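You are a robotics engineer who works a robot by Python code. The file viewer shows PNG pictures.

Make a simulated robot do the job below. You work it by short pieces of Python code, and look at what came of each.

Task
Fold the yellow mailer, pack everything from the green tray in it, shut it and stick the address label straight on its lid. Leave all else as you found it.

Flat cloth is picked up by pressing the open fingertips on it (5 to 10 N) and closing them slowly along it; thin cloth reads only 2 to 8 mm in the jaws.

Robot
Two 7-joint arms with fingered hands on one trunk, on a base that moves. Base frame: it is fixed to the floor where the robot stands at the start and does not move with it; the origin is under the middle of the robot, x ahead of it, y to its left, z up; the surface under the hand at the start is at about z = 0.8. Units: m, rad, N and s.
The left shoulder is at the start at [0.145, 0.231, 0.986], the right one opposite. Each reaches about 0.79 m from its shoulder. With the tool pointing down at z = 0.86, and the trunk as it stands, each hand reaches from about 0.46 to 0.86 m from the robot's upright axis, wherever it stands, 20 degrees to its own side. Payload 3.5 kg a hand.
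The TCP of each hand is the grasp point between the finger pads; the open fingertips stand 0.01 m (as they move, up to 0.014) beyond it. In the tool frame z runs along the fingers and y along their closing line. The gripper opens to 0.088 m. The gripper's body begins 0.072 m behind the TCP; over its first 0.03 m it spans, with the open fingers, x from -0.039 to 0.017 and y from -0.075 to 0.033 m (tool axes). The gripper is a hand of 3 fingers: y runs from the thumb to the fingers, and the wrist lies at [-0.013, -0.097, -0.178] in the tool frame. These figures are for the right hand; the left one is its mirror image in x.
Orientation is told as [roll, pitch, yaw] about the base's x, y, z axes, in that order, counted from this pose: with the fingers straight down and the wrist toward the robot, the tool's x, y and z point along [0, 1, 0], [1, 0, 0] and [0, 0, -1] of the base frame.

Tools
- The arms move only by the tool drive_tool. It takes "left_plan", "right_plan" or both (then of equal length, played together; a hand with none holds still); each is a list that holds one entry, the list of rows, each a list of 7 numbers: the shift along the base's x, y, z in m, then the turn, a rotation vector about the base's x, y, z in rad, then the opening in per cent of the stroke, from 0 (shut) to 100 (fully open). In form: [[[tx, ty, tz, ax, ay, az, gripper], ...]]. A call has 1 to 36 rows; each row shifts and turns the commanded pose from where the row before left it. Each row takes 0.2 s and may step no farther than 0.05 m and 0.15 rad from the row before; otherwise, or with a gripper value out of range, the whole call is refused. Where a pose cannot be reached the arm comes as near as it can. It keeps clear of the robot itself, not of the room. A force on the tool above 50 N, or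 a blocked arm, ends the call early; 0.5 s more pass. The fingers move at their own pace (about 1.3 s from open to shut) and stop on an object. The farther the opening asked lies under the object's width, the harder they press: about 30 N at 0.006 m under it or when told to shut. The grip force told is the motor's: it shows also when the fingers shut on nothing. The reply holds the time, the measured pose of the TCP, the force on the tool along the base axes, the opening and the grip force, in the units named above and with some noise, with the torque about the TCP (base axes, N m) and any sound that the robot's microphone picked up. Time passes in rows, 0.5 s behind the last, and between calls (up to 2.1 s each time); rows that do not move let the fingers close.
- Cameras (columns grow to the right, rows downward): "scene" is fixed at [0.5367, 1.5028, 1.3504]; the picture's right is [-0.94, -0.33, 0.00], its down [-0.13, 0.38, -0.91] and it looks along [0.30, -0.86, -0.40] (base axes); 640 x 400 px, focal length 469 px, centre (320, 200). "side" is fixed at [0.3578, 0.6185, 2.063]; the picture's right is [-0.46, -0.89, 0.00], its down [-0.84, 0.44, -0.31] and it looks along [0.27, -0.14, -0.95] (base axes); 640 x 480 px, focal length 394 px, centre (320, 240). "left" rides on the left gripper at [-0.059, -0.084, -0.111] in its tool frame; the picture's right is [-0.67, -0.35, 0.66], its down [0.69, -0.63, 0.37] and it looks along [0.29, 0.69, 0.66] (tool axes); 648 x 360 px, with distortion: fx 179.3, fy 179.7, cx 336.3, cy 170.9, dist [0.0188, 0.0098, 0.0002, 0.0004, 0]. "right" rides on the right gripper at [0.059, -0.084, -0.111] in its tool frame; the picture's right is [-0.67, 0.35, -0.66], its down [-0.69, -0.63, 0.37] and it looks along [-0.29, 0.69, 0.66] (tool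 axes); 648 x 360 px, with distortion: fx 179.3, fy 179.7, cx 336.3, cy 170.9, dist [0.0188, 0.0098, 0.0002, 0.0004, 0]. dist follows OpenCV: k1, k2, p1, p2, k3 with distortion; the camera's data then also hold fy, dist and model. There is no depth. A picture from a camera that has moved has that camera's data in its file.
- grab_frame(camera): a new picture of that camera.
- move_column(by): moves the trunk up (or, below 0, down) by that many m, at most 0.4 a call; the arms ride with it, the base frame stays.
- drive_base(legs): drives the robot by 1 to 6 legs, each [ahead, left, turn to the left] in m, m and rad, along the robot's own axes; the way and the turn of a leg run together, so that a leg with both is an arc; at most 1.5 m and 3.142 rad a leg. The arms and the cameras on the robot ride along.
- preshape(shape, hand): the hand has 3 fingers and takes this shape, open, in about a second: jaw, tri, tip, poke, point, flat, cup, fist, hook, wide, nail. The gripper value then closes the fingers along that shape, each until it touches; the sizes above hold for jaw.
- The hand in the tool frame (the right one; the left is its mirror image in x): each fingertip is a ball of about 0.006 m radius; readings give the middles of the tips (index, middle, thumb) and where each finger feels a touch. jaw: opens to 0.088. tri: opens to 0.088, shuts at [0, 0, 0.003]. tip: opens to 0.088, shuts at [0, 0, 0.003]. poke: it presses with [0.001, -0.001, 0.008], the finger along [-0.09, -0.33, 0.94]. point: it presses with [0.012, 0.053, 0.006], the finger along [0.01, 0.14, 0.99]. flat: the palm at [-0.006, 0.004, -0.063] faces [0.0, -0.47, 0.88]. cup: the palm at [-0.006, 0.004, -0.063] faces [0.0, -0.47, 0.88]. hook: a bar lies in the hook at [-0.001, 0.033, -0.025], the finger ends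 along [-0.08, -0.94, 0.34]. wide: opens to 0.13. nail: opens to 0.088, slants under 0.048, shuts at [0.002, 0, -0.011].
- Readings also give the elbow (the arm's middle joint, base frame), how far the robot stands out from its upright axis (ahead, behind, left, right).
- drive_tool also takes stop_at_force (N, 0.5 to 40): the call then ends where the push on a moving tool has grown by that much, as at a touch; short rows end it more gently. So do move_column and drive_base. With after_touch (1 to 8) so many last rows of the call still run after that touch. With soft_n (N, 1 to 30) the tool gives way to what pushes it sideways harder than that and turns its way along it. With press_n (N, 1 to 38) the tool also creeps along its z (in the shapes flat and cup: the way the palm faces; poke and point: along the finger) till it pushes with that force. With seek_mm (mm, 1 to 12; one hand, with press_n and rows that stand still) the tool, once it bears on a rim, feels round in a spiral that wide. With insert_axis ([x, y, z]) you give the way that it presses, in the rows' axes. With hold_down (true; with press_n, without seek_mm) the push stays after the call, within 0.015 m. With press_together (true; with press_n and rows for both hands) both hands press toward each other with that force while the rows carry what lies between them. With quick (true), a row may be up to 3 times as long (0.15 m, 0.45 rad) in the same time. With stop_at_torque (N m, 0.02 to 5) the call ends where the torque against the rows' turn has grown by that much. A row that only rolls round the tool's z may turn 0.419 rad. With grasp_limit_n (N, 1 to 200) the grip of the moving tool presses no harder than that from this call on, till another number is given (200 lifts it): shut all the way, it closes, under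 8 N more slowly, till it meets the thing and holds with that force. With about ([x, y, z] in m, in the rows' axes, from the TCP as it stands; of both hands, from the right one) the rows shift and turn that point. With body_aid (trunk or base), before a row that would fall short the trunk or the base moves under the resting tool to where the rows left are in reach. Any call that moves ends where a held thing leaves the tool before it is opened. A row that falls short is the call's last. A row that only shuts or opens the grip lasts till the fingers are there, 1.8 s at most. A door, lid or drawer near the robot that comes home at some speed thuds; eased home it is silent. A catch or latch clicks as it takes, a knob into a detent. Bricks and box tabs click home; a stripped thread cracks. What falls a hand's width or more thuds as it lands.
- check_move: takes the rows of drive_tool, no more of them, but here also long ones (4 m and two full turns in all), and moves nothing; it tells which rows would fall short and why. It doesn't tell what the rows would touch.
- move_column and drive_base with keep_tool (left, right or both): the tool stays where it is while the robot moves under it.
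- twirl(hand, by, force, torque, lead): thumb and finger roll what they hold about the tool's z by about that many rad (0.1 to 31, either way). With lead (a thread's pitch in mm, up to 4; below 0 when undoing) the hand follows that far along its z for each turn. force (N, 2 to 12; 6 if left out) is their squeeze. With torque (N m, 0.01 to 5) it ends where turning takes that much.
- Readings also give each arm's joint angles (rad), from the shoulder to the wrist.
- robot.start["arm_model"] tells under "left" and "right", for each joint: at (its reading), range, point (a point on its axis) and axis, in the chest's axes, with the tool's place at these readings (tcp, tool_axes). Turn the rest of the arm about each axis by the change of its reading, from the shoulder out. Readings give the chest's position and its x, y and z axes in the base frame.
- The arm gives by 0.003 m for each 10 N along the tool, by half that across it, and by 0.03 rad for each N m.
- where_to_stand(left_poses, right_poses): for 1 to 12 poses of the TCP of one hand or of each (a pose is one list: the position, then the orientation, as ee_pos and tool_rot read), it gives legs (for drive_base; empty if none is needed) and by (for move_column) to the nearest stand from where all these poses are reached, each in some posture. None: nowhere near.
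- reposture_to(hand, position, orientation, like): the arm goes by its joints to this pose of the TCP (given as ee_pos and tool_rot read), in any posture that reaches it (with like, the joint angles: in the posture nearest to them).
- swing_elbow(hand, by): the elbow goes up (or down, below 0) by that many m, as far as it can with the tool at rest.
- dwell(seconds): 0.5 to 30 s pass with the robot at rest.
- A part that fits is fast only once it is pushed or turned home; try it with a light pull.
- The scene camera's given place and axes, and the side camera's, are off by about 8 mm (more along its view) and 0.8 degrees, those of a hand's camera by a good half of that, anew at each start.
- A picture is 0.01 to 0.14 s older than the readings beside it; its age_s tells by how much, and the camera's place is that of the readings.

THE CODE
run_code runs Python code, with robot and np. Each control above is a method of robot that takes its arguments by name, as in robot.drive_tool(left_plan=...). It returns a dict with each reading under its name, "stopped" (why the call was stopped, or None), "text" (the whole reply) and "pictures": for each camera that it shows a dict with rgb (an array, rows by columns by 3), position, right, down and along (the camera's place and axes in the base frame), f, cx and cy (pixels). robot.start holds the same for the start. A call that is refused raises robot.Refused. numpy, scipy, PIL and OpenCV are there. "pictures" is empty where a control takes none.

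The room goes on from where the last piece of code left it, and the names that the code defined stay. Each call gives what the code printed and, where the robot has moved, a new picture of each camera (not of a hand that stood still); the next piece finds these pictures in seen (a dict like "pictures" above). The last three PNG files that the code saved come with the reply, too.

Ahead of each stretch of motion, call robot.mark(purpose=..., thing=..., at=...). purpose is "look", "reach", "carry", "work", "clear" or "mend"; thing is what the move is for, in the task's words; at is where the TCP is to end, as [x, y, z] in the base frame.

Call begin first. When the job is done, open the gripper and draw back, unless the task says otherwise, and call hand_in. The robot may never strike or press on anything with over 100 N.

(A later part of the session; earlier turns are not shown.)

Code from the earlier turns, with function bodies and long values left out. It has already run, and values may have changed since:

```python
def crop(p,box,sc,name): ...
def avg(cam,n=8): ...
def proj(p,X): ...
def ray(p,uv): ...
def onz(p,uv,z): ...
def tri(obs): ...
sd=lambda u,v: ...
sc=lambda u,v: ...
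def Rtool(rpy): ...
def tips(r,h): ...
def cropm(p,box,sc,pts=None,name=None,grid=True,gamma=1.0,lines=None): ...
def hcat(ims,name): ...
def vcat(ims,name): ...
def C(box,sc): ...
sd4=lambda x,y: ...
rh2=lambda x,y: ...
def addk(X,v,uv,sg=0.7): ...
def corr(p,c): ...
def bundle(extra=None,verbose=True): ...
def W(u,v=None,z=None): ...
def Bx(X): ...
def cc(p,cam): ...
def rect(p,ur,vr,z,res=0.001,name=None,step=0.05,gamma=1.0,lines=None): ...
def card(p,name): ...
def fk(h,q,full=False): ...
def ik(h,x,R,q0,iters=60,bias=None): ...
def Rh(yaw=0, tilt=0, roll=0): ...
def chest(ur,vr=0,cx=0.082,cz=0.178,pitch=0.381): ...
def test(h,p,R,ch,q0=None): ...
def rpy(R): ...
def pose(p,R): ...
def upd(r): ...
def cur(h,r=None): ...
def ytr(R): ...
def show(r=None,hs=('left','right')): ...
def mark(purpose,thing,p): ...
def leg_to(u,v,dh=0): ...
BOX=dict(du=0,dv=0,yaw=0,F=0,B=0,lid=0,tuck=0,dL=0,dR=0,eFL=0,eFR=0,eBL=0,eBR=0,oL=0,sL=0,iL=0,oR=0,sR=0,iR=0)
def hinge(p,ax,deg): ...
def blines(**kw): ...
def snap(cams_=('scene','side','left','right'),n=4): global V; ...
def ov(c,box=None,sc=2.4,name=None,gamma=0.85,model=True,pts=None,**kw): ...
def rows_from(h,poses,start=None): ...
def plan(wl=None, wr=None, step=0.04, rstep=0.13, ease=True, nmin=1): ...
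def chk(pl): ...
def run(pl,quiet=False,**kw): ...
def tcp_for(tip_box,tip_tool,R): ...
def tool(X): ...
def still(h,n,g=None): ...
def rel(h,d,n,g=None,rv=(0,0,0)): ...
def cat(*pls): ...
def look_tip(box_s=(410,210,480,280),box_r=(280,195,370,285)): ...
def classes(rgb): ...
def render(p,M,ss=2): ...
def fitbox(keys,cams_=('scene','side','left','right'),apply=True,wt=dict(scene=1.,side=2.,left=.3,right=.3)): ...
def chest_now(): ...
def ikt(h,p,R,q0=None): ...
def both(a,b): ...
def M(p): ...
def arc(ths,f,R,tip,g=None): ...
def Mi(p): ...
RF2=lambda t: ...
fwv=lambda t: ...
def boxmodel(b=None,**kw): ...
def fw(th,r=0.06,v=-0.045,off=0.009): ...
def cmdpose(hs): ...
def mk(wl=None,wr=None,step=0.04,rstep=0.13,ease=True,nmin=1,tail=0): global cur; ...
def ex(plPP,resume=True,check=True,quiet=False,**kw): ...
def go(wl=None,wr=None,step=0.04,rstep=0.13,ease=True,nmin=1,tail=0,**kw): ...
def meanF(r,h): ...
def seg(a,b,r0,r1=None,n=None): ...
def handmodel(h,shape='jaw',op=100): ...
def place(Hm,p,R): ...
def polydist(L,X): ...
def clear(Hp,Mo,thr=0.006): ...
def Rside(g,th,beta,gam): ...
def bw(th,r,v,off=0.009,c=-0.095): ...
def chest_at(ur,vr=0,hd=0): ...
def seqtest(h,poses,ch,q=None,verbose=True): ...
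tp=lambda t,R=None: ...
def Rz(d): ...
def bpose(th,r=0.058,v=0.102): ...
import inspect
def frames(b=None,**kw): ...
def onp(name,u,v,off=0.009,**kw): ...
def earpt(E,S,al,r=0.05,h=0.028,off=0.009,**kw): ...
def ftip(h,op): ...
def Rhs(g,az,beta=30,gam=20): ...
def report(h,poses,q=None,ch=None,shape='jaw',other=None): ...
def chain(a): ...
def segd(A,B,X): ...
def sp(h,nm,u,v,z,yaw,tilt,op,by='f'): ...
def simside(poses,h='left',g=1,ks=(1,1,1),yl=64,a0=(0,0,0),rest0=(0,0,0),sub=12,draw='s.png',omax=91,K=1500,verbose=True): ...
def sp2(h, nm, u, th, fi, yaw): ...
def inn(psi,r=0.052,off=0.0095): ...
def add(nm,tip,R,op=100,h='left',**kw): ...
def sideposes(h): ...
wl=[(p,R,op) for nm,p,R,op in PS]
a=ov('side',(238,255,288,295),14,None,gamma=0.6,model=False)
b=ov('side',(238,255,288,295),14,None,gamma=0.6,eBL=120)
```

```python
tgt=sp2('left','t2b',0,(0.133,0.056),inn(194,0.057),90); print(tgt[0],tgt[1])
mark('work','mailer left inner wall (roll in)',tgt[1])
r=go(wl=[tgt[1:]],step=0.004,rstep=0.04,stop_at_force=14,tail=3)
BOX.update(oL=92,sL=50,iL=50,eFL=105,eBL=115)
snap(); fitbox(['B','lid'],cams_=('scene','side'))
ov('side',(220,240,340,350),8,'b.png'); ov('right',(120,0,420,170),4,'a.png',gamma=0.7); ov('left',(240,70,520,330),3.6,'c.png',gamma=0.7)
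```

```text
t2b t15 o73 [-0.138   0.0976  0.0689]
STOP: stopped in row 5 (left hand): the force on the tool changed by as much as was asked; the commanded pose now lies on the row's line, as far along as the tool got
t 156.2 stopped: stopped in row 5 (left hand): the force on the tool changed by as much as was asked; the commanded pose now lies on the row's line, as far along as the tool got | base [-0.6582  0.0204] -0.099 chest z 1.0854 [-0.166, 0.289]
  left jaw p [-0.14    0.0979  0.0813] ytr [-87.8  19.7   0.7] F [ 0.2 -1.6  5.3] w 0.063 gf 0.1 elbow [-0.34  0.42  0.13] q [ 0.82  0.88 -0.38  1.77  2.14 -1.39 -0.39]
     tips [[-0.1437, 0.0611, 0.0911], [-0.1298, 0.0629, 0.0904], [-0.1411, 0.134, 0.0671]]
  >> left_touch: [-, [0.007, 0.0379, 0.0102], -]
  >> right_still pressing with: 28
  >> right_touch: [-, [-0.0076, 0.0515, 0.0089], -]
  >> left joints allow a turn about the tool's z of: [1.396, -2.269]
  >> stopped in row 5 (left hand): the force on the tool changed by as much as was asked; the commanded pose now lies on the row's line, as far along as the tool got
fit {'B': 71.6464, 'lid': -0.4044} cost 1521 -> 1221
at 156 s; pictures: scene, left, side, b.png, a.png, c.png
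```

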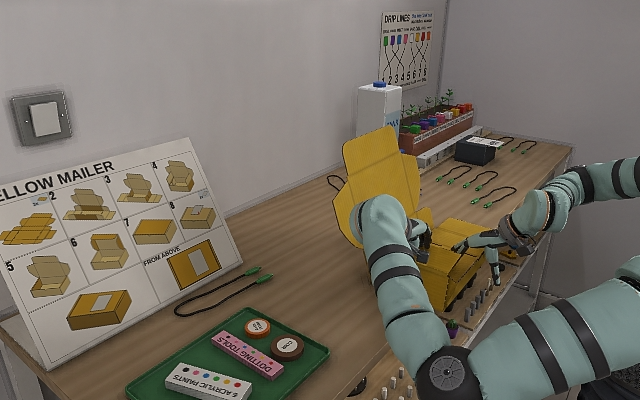

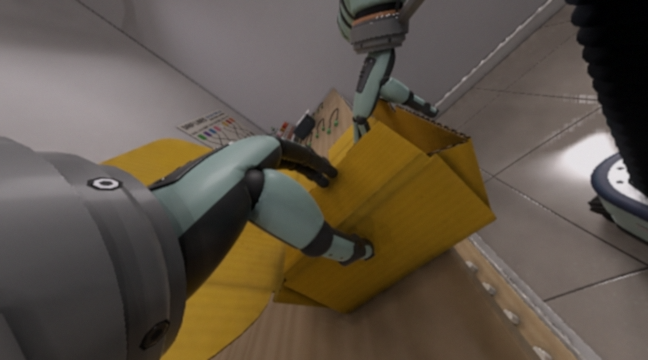

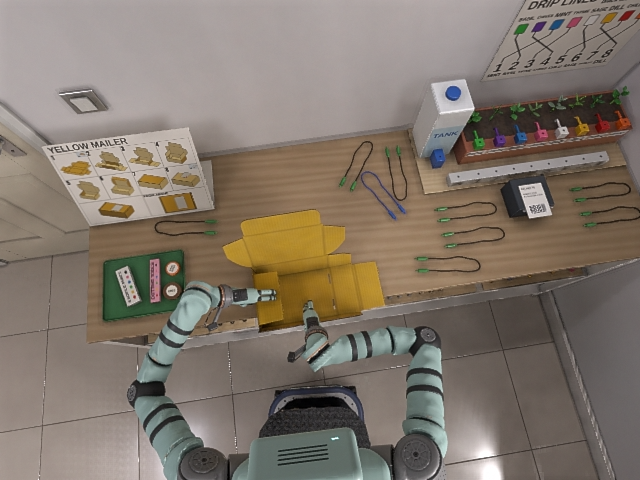

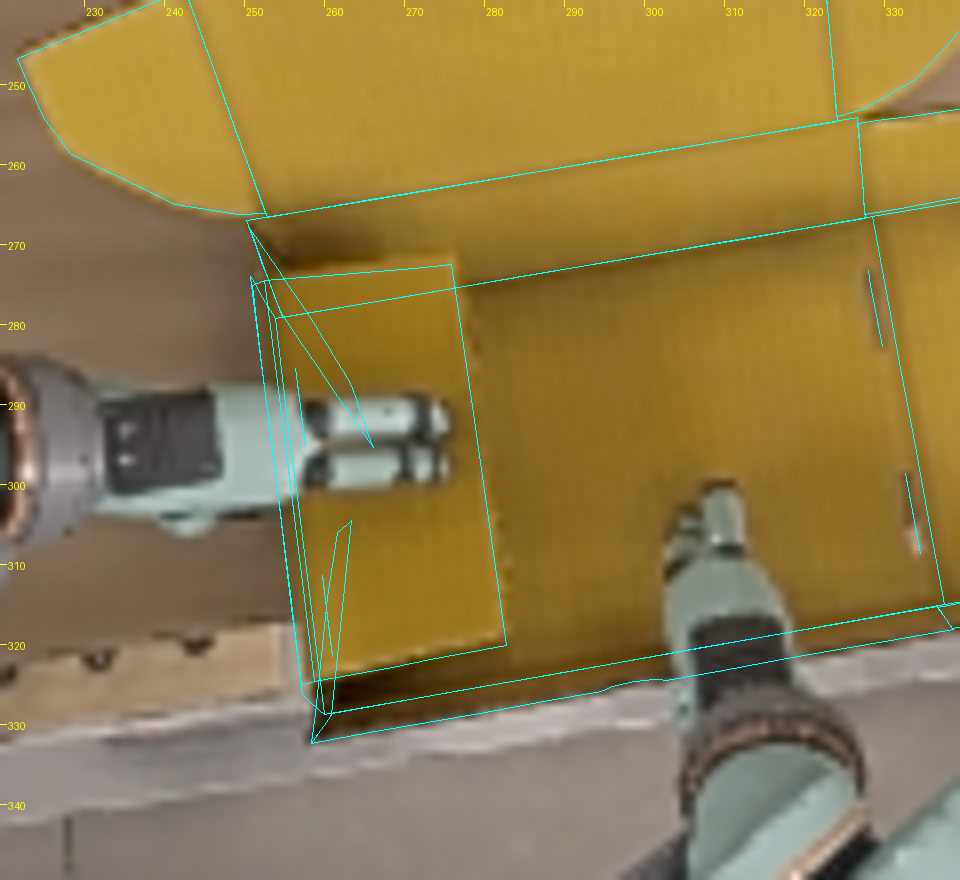

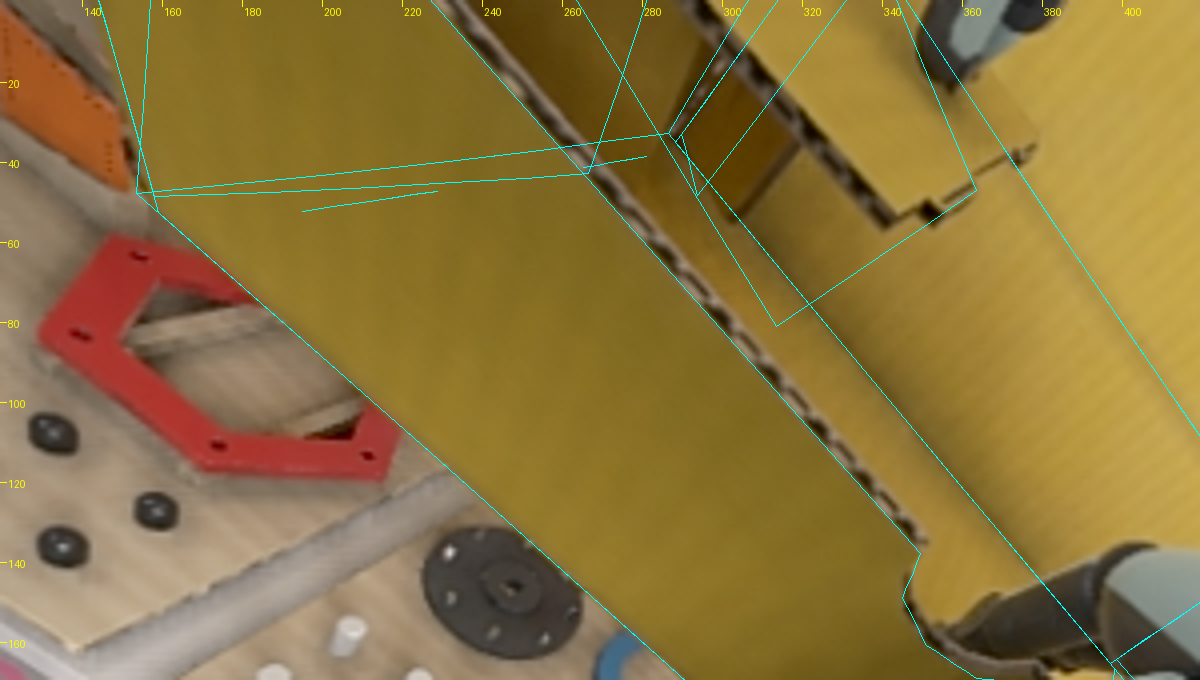

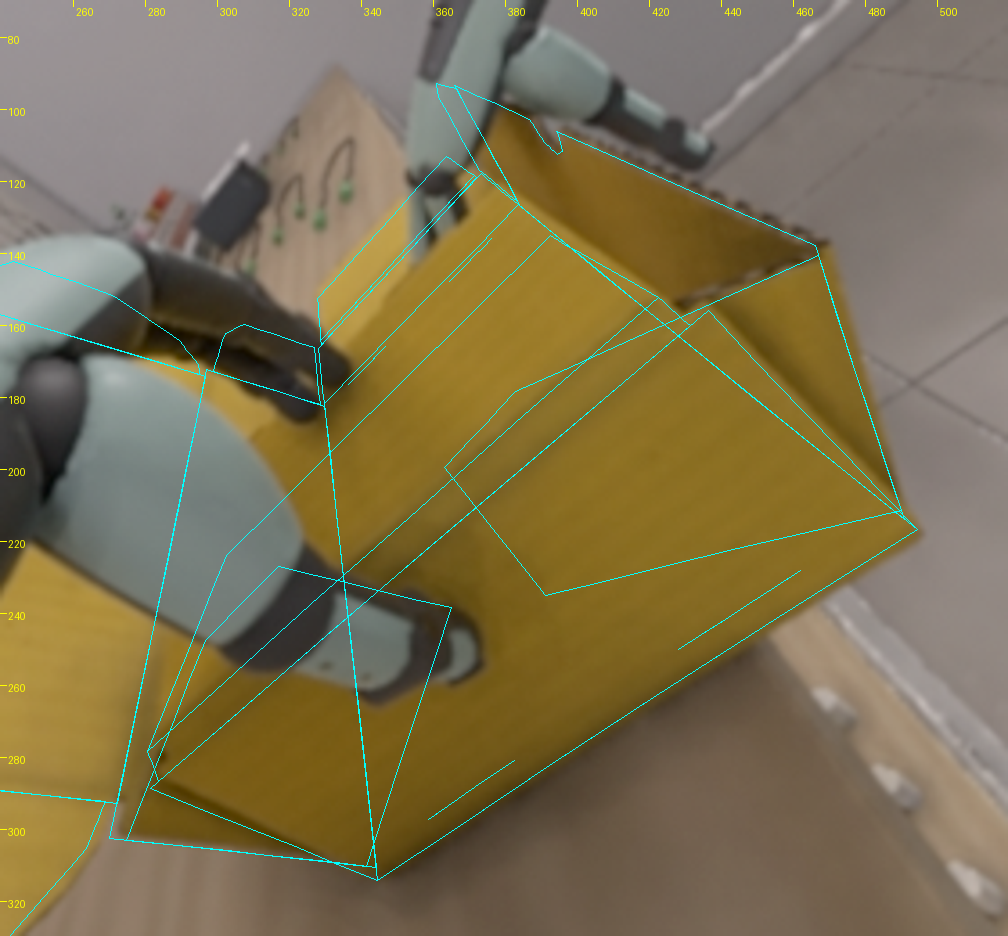

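```python
BOX.update(oL=94,sL=44,iL=44,eFL=118,eBL=123)
Rr=Rh(0,0,0)
wr=[(np.array([-0.214,-0.033,0.017]),Rr,100),(np.array([-0.204,-0.033,0.021]),Rr,100),(np.array([-0.196,-0.033,0.022]),Rr,100)]
mark('mend','mailer front wall (push upright)',wr[-1][0])
r=go(wr=wr,step=0.006,rstep=0.05,tail=1); show(hs=['left'])
snap()
ov('scene',(380,210,520,330),7,'b.png'); ov('right',(60,0,420,200),3.3,'a.png',gamma=0.7,F=88,eFL=95); ov('left',(240,70,520,330),3.6,'c.png',gamma=0.7,F=88,eFL=95)
```

```text
t 158.5 stopped: None | base [-0.6583  0.0204] -0.098 chest z 1.0842 [-0.166, 0.289]
  right jaw p [-0.1969 -0.0338  0.0244] ytr [ 0.3 -2.9  0.4] F [-2.7 -1.1  1.9] w 0.0834 gf 0.0 elbow [-0.33 -0.33  0.17] q [ 1.27  0.57 -1.11  2.04  1.31 -2.08  2.13]
     tips [[-0.1485, -0.0292, 0.0195], [-0.147, -0.0426, 0.0193], [-0.2466, -0.0343, 0.0255]]
  >> left_touch: [-, [0.0075, 0.0362, 0.0096], -]
  >> right_touch: [-, -, [0.0032, -0.0258, -0.0481]]
  >> right joints allow a turn about the tool's z of: [0.524, -2.967]
t 158.5 stopped: None | base [-0.6583  0.0204] -0.098 chest z 1.0842 [-0.166, 0.289]
  left jaw p [-0.1371  0.099   0.0805] ytr [-87.6  19.6   0.7] F [1.1 2.1 7. ] w 0.0618 gf 0.1 elbow [-0.35  0.42  0.14] q [ 0.82  0.89 -0.38  1.78  2.13 -1.38 -0.39]
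     tips [[-0.1408, 0.0622, 0.0902], [-0.1259, 0.0642, 0.0899], [-0.1383, 0.135, 0.0664]]
  >> left_touch: [-, [0.0075, 0.0362, 0.0096], -]
  >> right_touch: [-, -, [0.0032, -0.0258, -0.0481]]
  >> right joints allow a turn about the tool's z of: [0.524, -2.967]
at 159 s; pictures: scene, right, side, b.png, a.png, c.png
```

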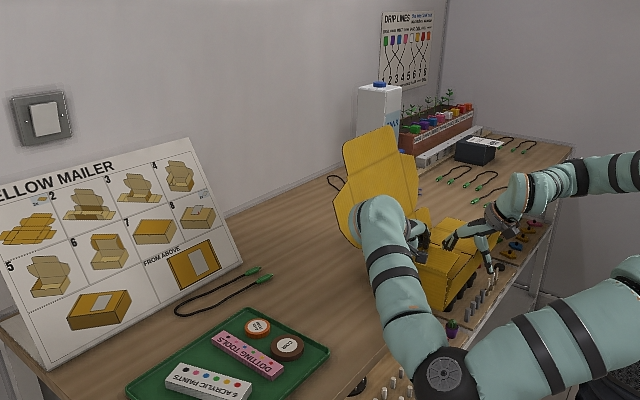

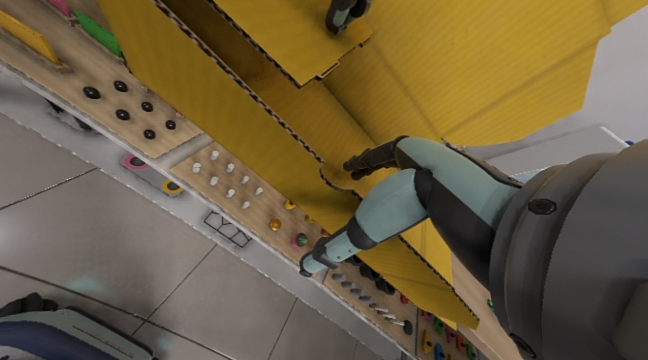

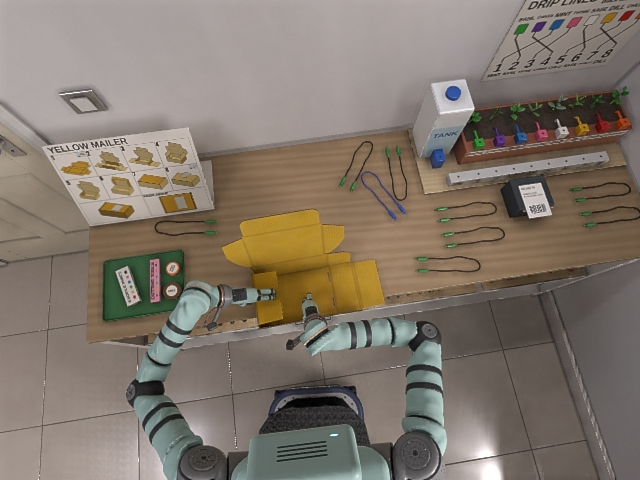

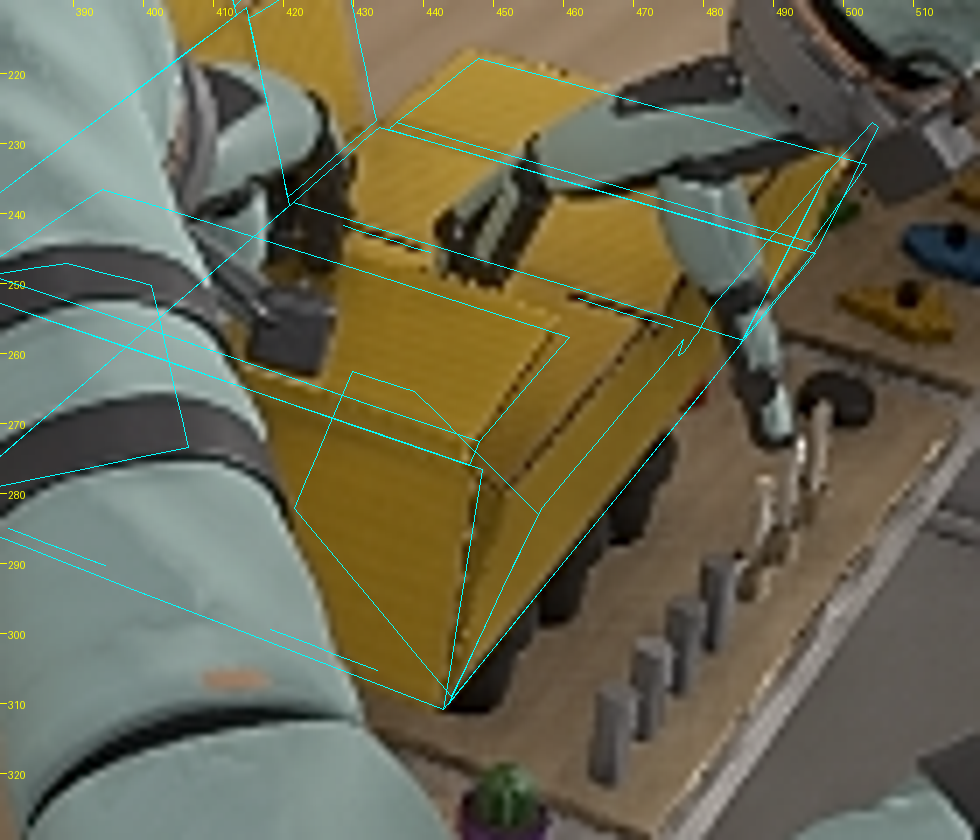

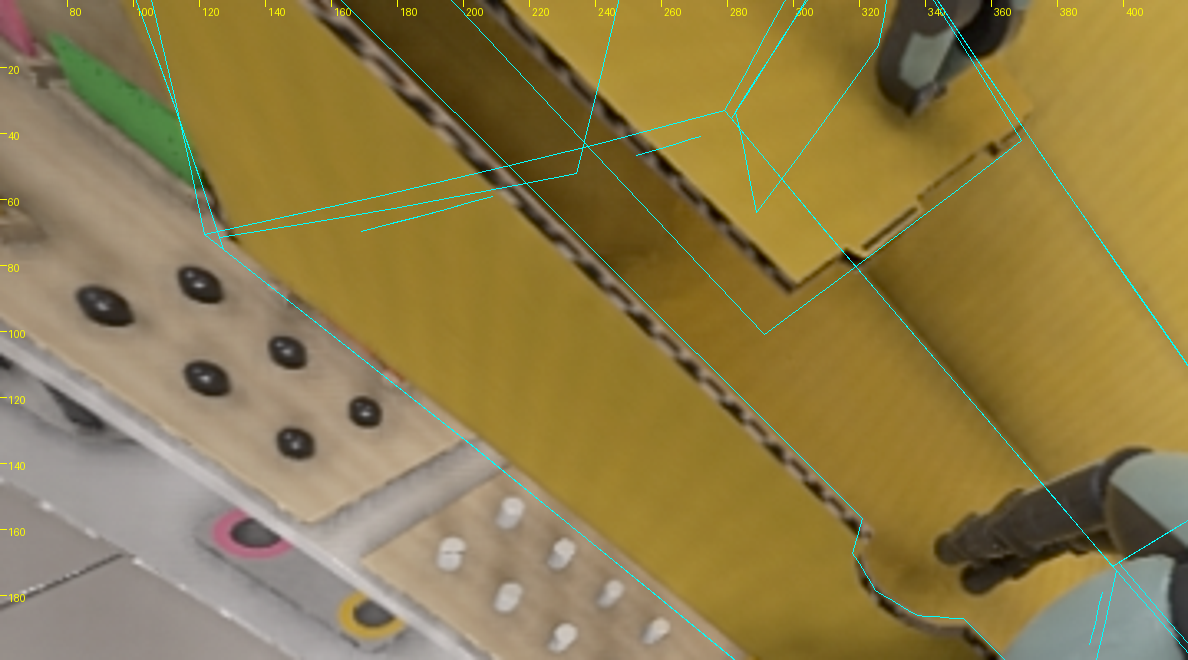

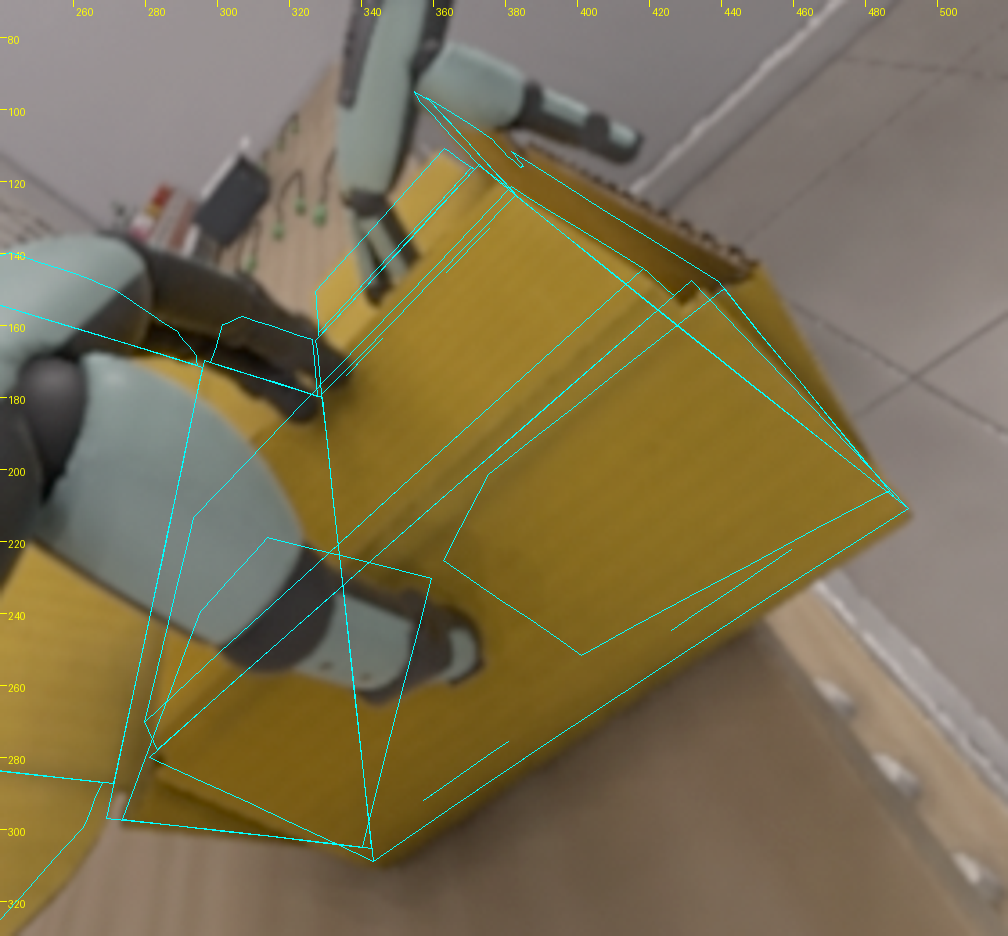

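```python
BOX.update(F=85,eFL=96); fitbox(['du','dv','yaw','B','lid'],cams_=('scene','side'))
top=onp('tuck',0.375,0.01,0.0015); print('top',top)
Rt=Rh(0,30,0); P=[]
for nm,p,R in (('nudge',(-0.192,-0.033,0.023),Rr),('up',(-0.196,-0.033,0.055),Rr),('up2',(-0.192,-0.030,0.115),Rh(0,6,0))): P.append((nm,np.array(p),R,100,{}))
add('mid',np.array([-0.06,-0.01,0.275]),Rh(0,22,0),h='right')
add('over',top+[0.004,0,0.024],Rt,h='right')
add('behind',top+[0.020,0,-0.012],Rt,h='right')
othL=place(handmodel('left','jaw',72),*cur('left'))
q=report('right',P,other=othL)
add('pull',np.array([-0.08,0.012,0.275]),Rt,h='right',B=88,lid=10); report('right',P[-1:],q=q,other=othL)
```

```text
fit {'du': -0.1313, 'dv': 0.002, 'yaw': 1.7426, 'B': 71.8898, 'lid': 0.0573} cost 1769 -> 1217
top [0.0409 0.0172 0.2835]
nudge p [-0.192 -0.033  0.023] e 0.0 [ 1.26  0.56 -1.13  2.05  1.25 -2.08  2.15] elb [-0.32 -0.33  0.16] m 0.47 {'index-table': 15, 'middle-table': 14, 'thumb-F': -5}  hands 72
up p [-0.196 -0.033  0.055] e 0.0 [ 1.32  0.58 -1.09  2.09  1.39 -2.18  2.22] elb [-0.32 -0.33  0.18] m 0.43 {}  hands 71
up2 p [-0.192 -0.03   0.115] e 0.0 [ 1.44  0.59 -1.05  2.15  1.5  -2.3   2.33] elb [-0.3  -0.32  0.22] m 0.36 {}  hands 75
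mid p [-0.107 -0.008  0.259] e 0.0 [ 1.65  0.52 -0.87  1.9   1.36 -2.25  2.06] elb [-0.28 -0.29  0.28] m 0.61 {}  hands 119
over p [0.001 0.019 0.285] e 0.0 [ 1.71  0.37 -0.86  1.44  0.91 -1.77  1.64] elb [-0.28 -0.24  0.28] m 0.77 {}  hands 141
behind p [0.017 0.019 0.249] e 0.0 [ 1.67  0.36 -0.91  1.39  0.82 -1.66  1.62] elb [-0.28 -0.24  0.27] m 0.76 {'middle-tuck': -1}  hands 116
pull p [-0.124  0.014  0.253] e 0.0 [ 1.5   0.34 -0.79  1.98  1.12 -2.43  2.06] elb [-0.29 -0.25  0.22] m 0.43 {'index-tuck': -5, 'middle-tuck': -5}  hands 97
at 159 s; pictures: none, as the robot has not moved
```

```python
P=P[:5]; add('behind',top+[0.025,0,-0.012],Rt,h='right')
wr=[(p,R,op) for nm,p,R,op,kw in P]
mark('mend','mailer back wall (draw upright by the lid)',wr[-1][0])
r=go(wr=wr[:2],step=0.008,rstep=0.05,quiet=True)
r=go(wr=wr[2:],step=0.035,rstep=0.1,quiet=True)
P=[]; add('pull',np.array([-0.01,0.015,0.276]),Rt,h='right'); add('pull',np.array([-0.055,0.014,0.277]),Rt,h='right')
r=go(wr=[(p,R,op) for nm,p,R,op,kw in P],step=0.014,tail=2); show(hs=['left'])
snap(); BOX.update(B=84,lid=6); fitbox(['du','dv','yaw','B','lid'],cams_=('scene','side'))
ov('scene',(300,90,520,330),4,'b.png'); ov('side',(220,220,390,350),6,'a.png'); ov('left',(240,70,520,330),3.6,'c.png',gamma=0.7)
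```

```text
t 167.6 stopped: None | base [-0.6582  0.0204] -0.098 chest z 1.0843 [-0.166, 0.289]
  right jaw p [-0.0981  0.0153  0.2548] ytr [ 0.1 30.2  0.1] F [ 1.3 -0.5 -0.4] w 0.0865 gf 0.0 elbow [-0.29 -0.27  0.26] q [ 1.61  0.44 -0.91  1.9   1.1  -2.21  2.03]
     tips [[-0.0546, 0.0212, 0.2772], [-0.0535, 0.0063, 0.2778], [-0.1403, 0.0151, 0.2286]]
  >> left_mean force: [-0.07, 0.43, 1.42]
  >> left_touch: [-, [0.0064, 0.0384, 0.0096], -]
  >> right_mean force: [0.68, -0.2, 0.62]
  >> right_touch: [[0.0073, 0.034, -0.0268], -, -]
  >> right joints allow a turn about the tool's z of: [0.349, -5.585]
t 167.6 stopped: None | base [-0.6582  0.0204] -0.098 chest z 1.0843 [-0.166, 0.289]
  left jaw p [-0.1377  0.0993  0.078 ] ytr [-87.8  19.4   0.6] F [-0.5  0.5  1.8] w 0.0631 gf 0.1 elbow [-0.35  0.42  0.13] q [ 0.82  0.88 -0.38  1.78  2.13 -1.38 -0.39]
     tips [[-0.1415, 0.0625, 0.0876], [-0.127, 0.0632, 0.088], [-0.1388, 0.1354, 0.064]]
  >> left_mean force: [-0.07, 0.43, 1.42]
  >> left_touch: [-, [0.0064, 0.0384, 0.0096], -]
  >> right_mean force: [0.68, -0.2, 0.62]
  >> right_touch: [[0.0073, 0.034, -0.0268], -, -]
  >> right joints allow a turn about the tool's z of: [0.349, -5.585]
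fit {'du': -0.1331, 'dv': 0.0013, 'yaw': 1.6721, 'B': 88.3833, 'lid': 10.6258} cost 4932 -> 748
at 168 s; pictures: scene, right, side, b.png, a.png, c.png
```

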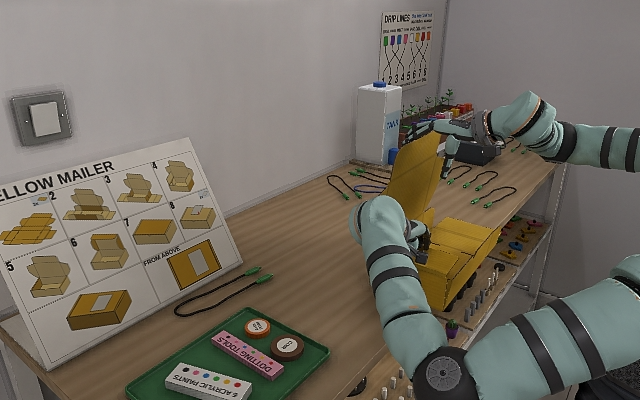

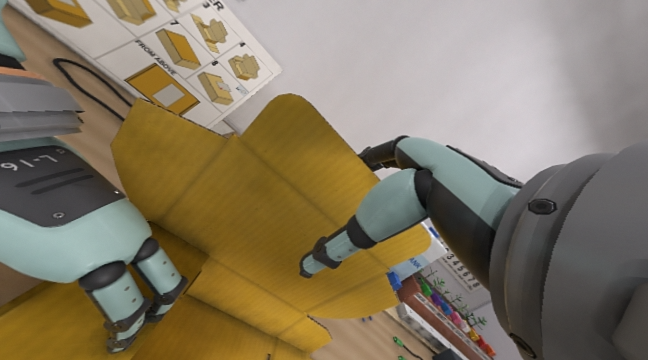

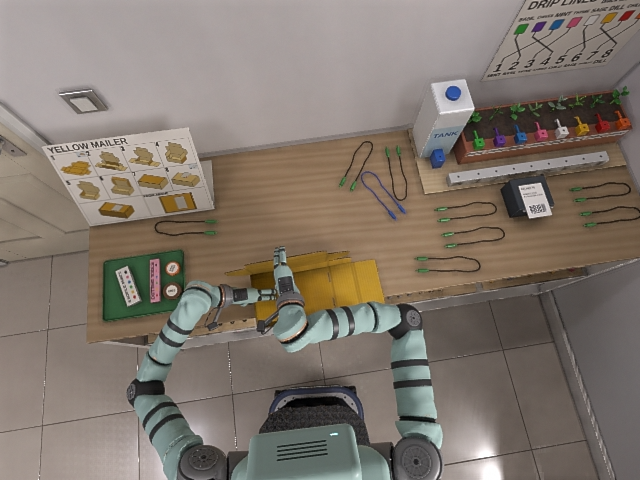

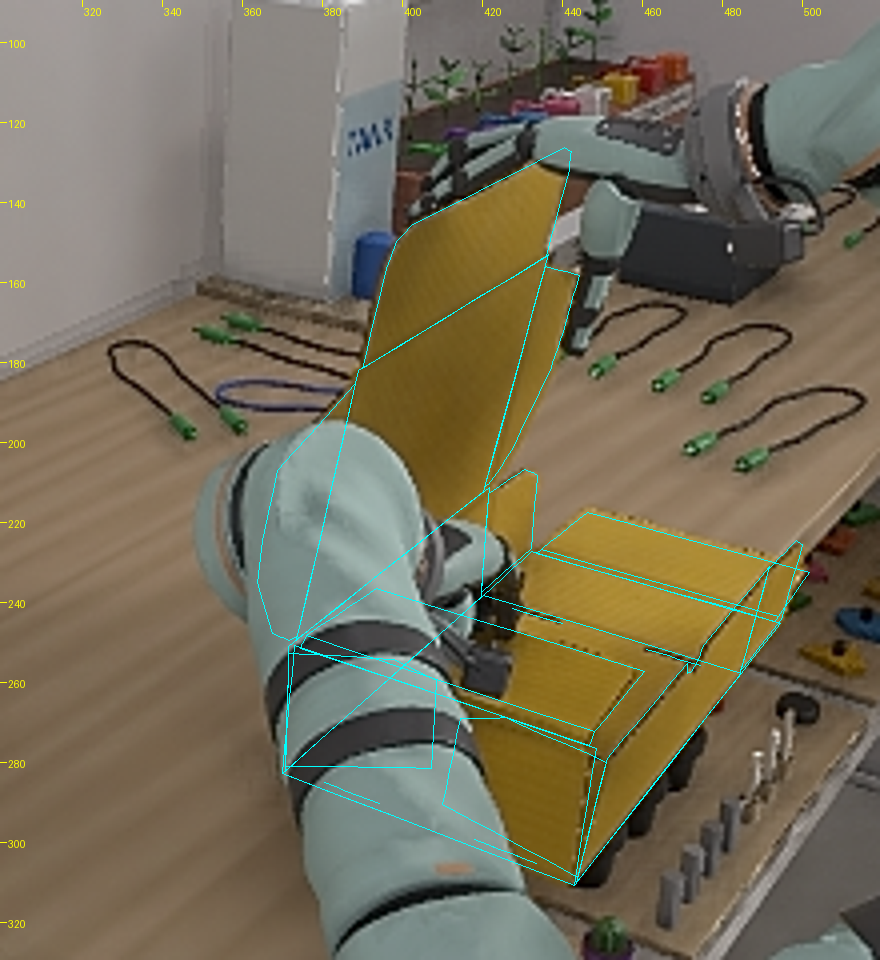

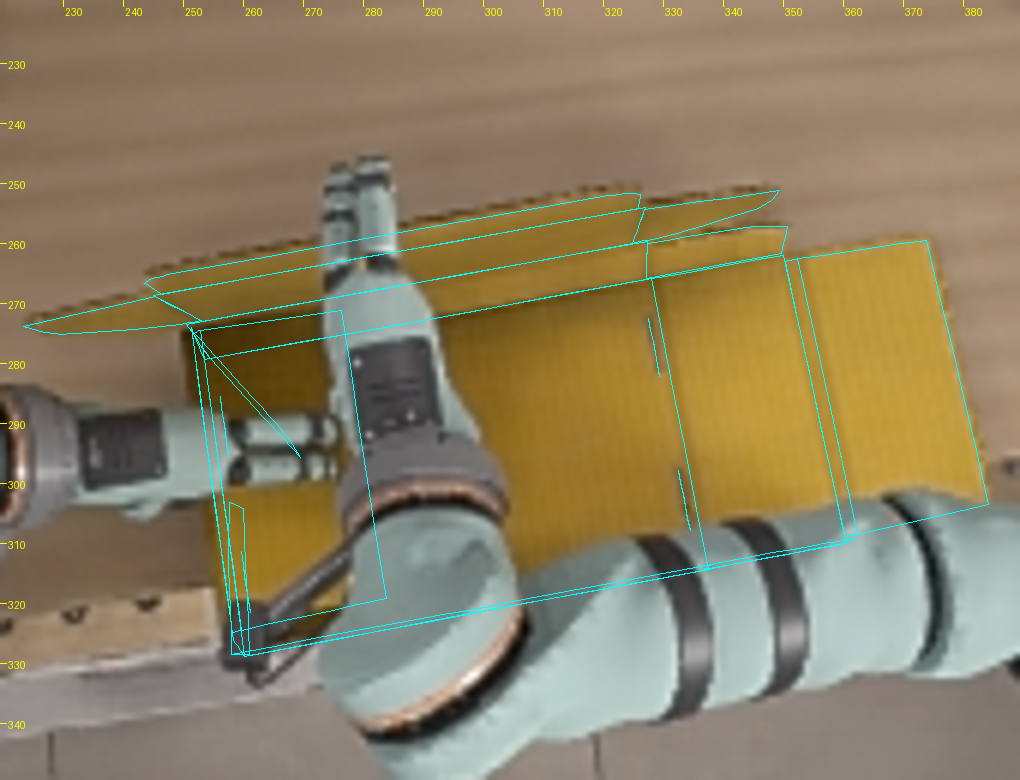

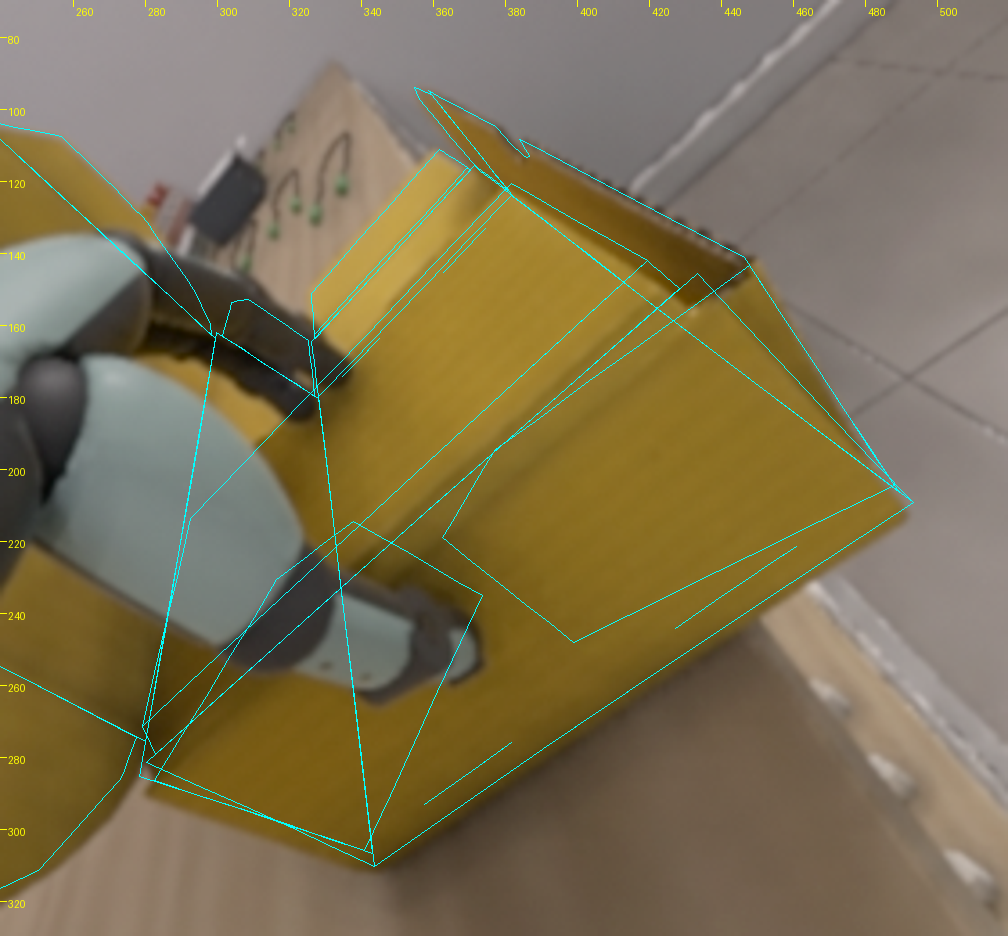

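```python
BOX.update(eBL=92,eFL=92,oL=90,sL=48,iL=46)
PS=sideposes('left'); wl=[(p,R,op) for nm,p,R,op in PS]
mark('work','mailer left inner wall (roll in)',wl[11][0])
r=go(wl=wl[9:12],step=0.005,rstep=0.05,stop_at_force=7,tail=2)
BOX.update(oL=90,sL=88,iL=68)
snap(); fitbox(['du','dv','yaw','B','lid'],cams_=('scene','side'))
ov('right',(40,150,400,360),3,'b.png',gamma=0.7); ov('side',(220,240,340,350),8,'a.png'); ov('left',(240,70,560,330),3.4,'c.png',gamma=0.7)
```

```text
t 171.3 stopped: None | base [-0.6582  0.0204] -0.098 chest z 1.0843 [-0.166, 0.289]
  left jaw p [-0.138   0.1106  0.0413] ytr [-88.1  -1.5  -0.1] F [ 0.2 -1.   0.3] w 0.0297 gf 0.8 elbow [-0.32  0.41  0.17] q [ 0.99  0.92 -0.62  1.76  1.99 -1.54 -0.15]
     tips [[-0.1416, 0.088, 0.0375], [-0.1279, 0.0868, 0.0381], [-0.1397, 0.1267, 0.0403]]
  >> left_mean force: [0.08, -0.07, 1.29]
  >> left_touch: [[-0.0043, 0.0186, 0.0054], [0.0089, 0.02, 0.0063], [-0.0004, -0.0099, 0.0023]]
  >> right_mean force: [0.22, -0.11, 0.75]
  >> right_touch: [[0.0069, 0.0329, -0.0262], -, -]
  >> left joints allow a turn about the tool's z of: [1.396, -2.094]
fit {'du': -0.1389, 'dv': -0.0037, 'yaw': 0.5369, 'B': 89.6665, 'lid': 7.7329} cost 1858 -> 643
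at 171 s; pictures: scene, left, side, b.png, a.png, c.png
```

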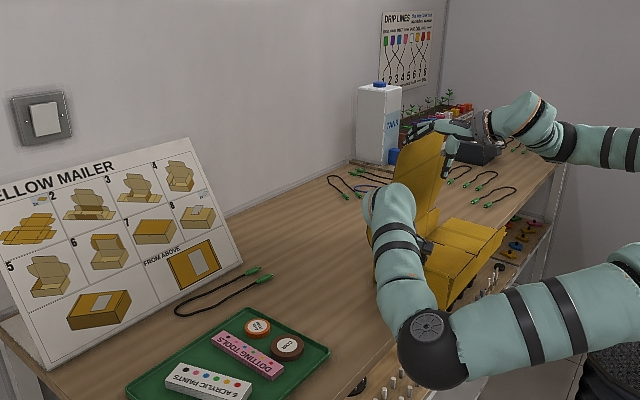

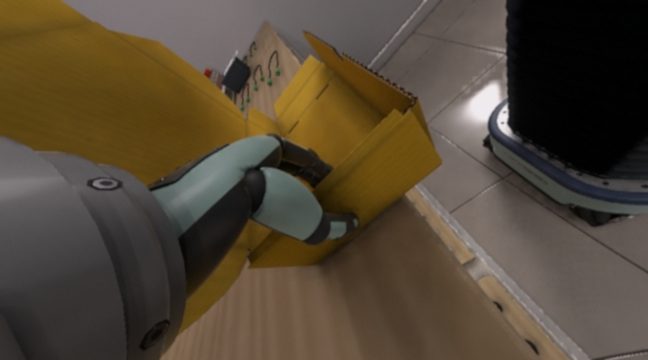

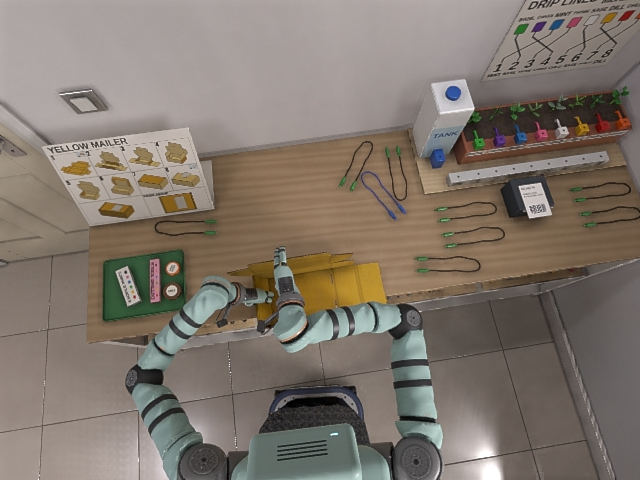

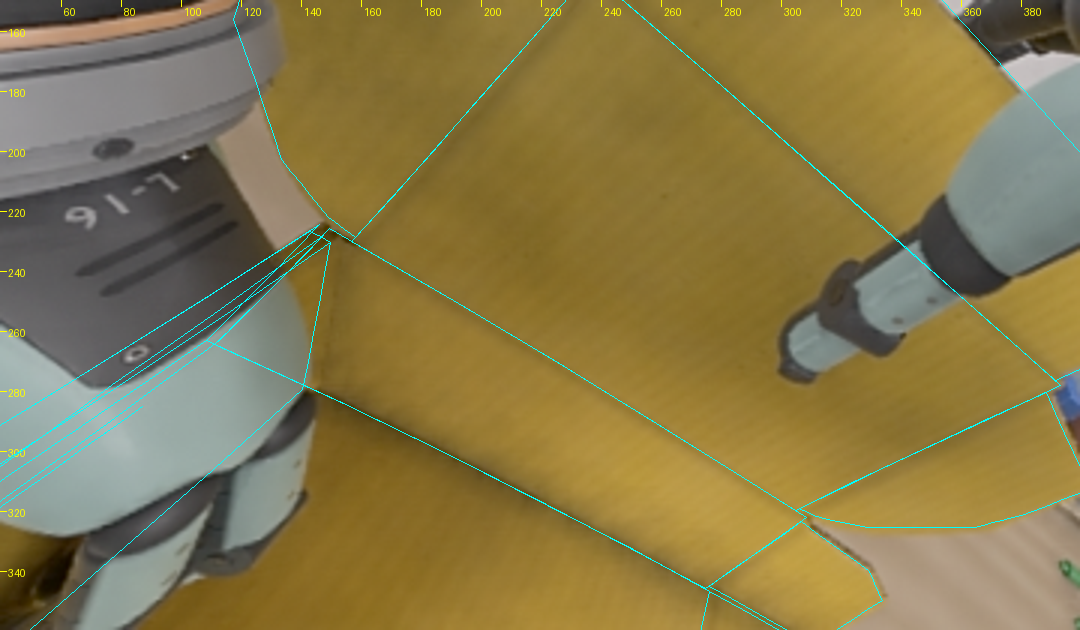

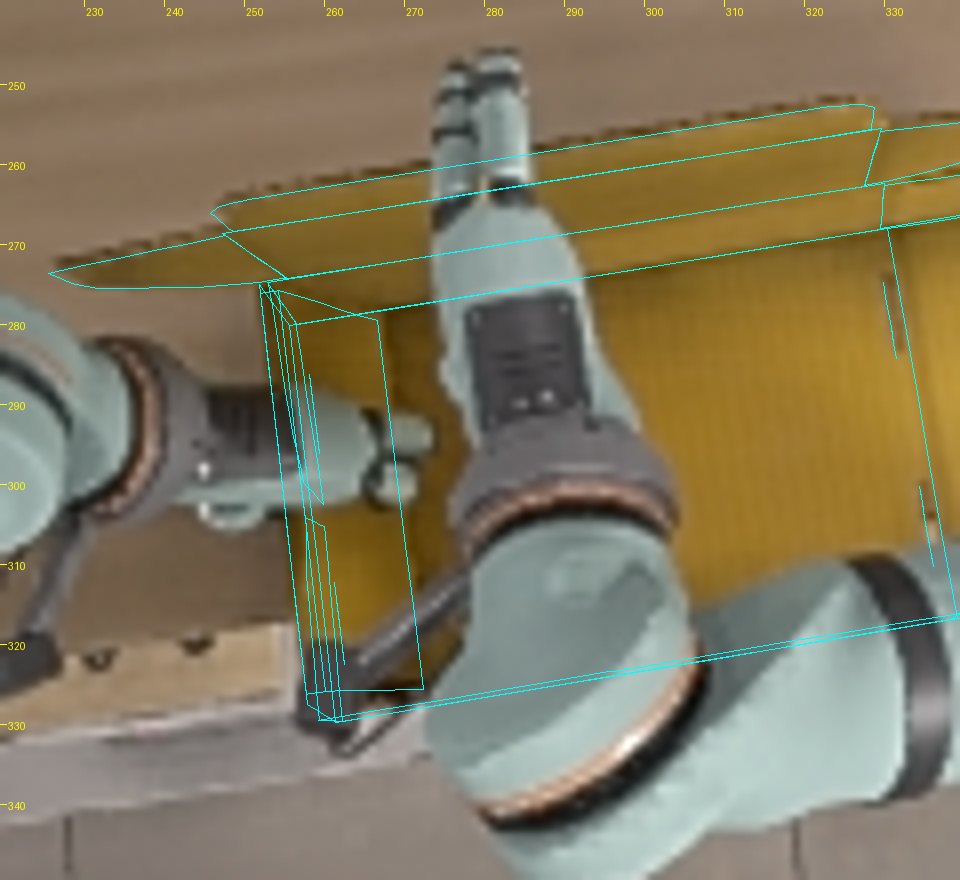

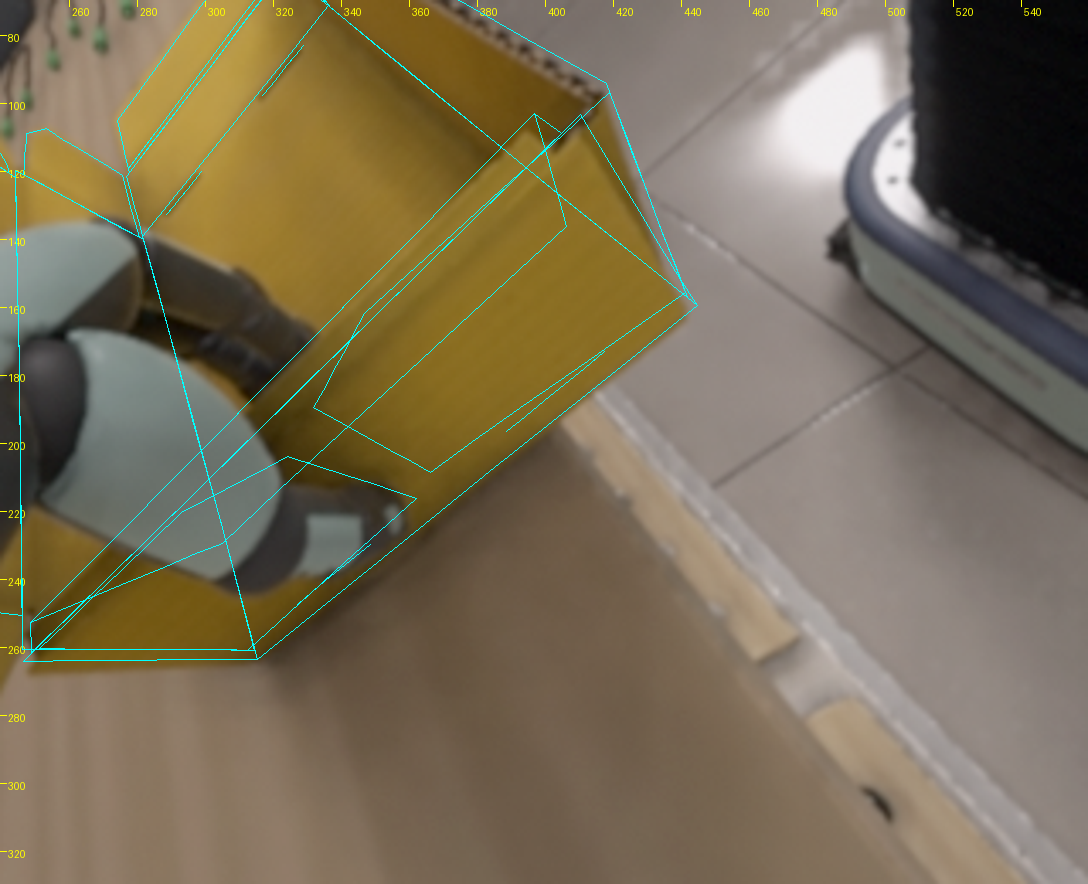

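```python
R=Rz(BOX['yaw'])@Rh(-90,-1,0); p=M((0.0,0.1195,0.037))
mark('work','mailer left inner wall (pinch tabs home)',p)
r=go(wl=[(M((0.0,0.1175,0.039)),R,18),(p,R,0)],step=0.0015,tail=4,grasp_limit_n=20)
BOX.update(oL=90,sL=90,iL=90)
snap(); fitbox(['du','dv','yaw','B','lid'],cams_=('scene','side'))
ov('side',(220,240,340,350),8,'a.png'); ov('left',(240,40,520,300),3.8,'c.png',gamma=0.7)
```

```text
t 173.8 stopped: None | base [-0.6582  0.0204] -0.098 chest z 1.084 [-0.166, 0.289]
  left jaw p [-0.1385  0.1147  0.0381] ytr [-89.3  -1.    0. ] F [-0.8 -2.   3.6] w 0.0134 gf 20.4 elbow [-0.32  0.42  0.16] q [ 0.97  0.93 -0.61  1.76  2.01 -1.54 -0.2 ]
     tips [[-0.1419, 0.1011, 0.0345], [-0.1279, 0.1005, 0.0356], [-0.14, 0.1178, 0.0386]]
  >> left_mean force: [-0.33, -1.22, 2.73]
  >> left_touch: [[-0.0042, 0.0113, 0.0035], [0.0101, 0.0112, 0.0011], [-0.0004, 0.0006, 0.0001]]
  >> right_mean force: [0.49, -0.05, 0.57]
  >> right_touch: [[0.0071, 0.0293, -0.0295], -, -]
  >> left joints allow a turn about the tool's z of: [1.396, -2.094]
fit {'du': -0.1408, 'dv': -0.0092, 'yaw': 0.3703, 'B': 87.4469, 'lid': 11.6563} cost 1552 -> 703
at 174 s; pictures: scene, left, side, a.png, c.png
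```

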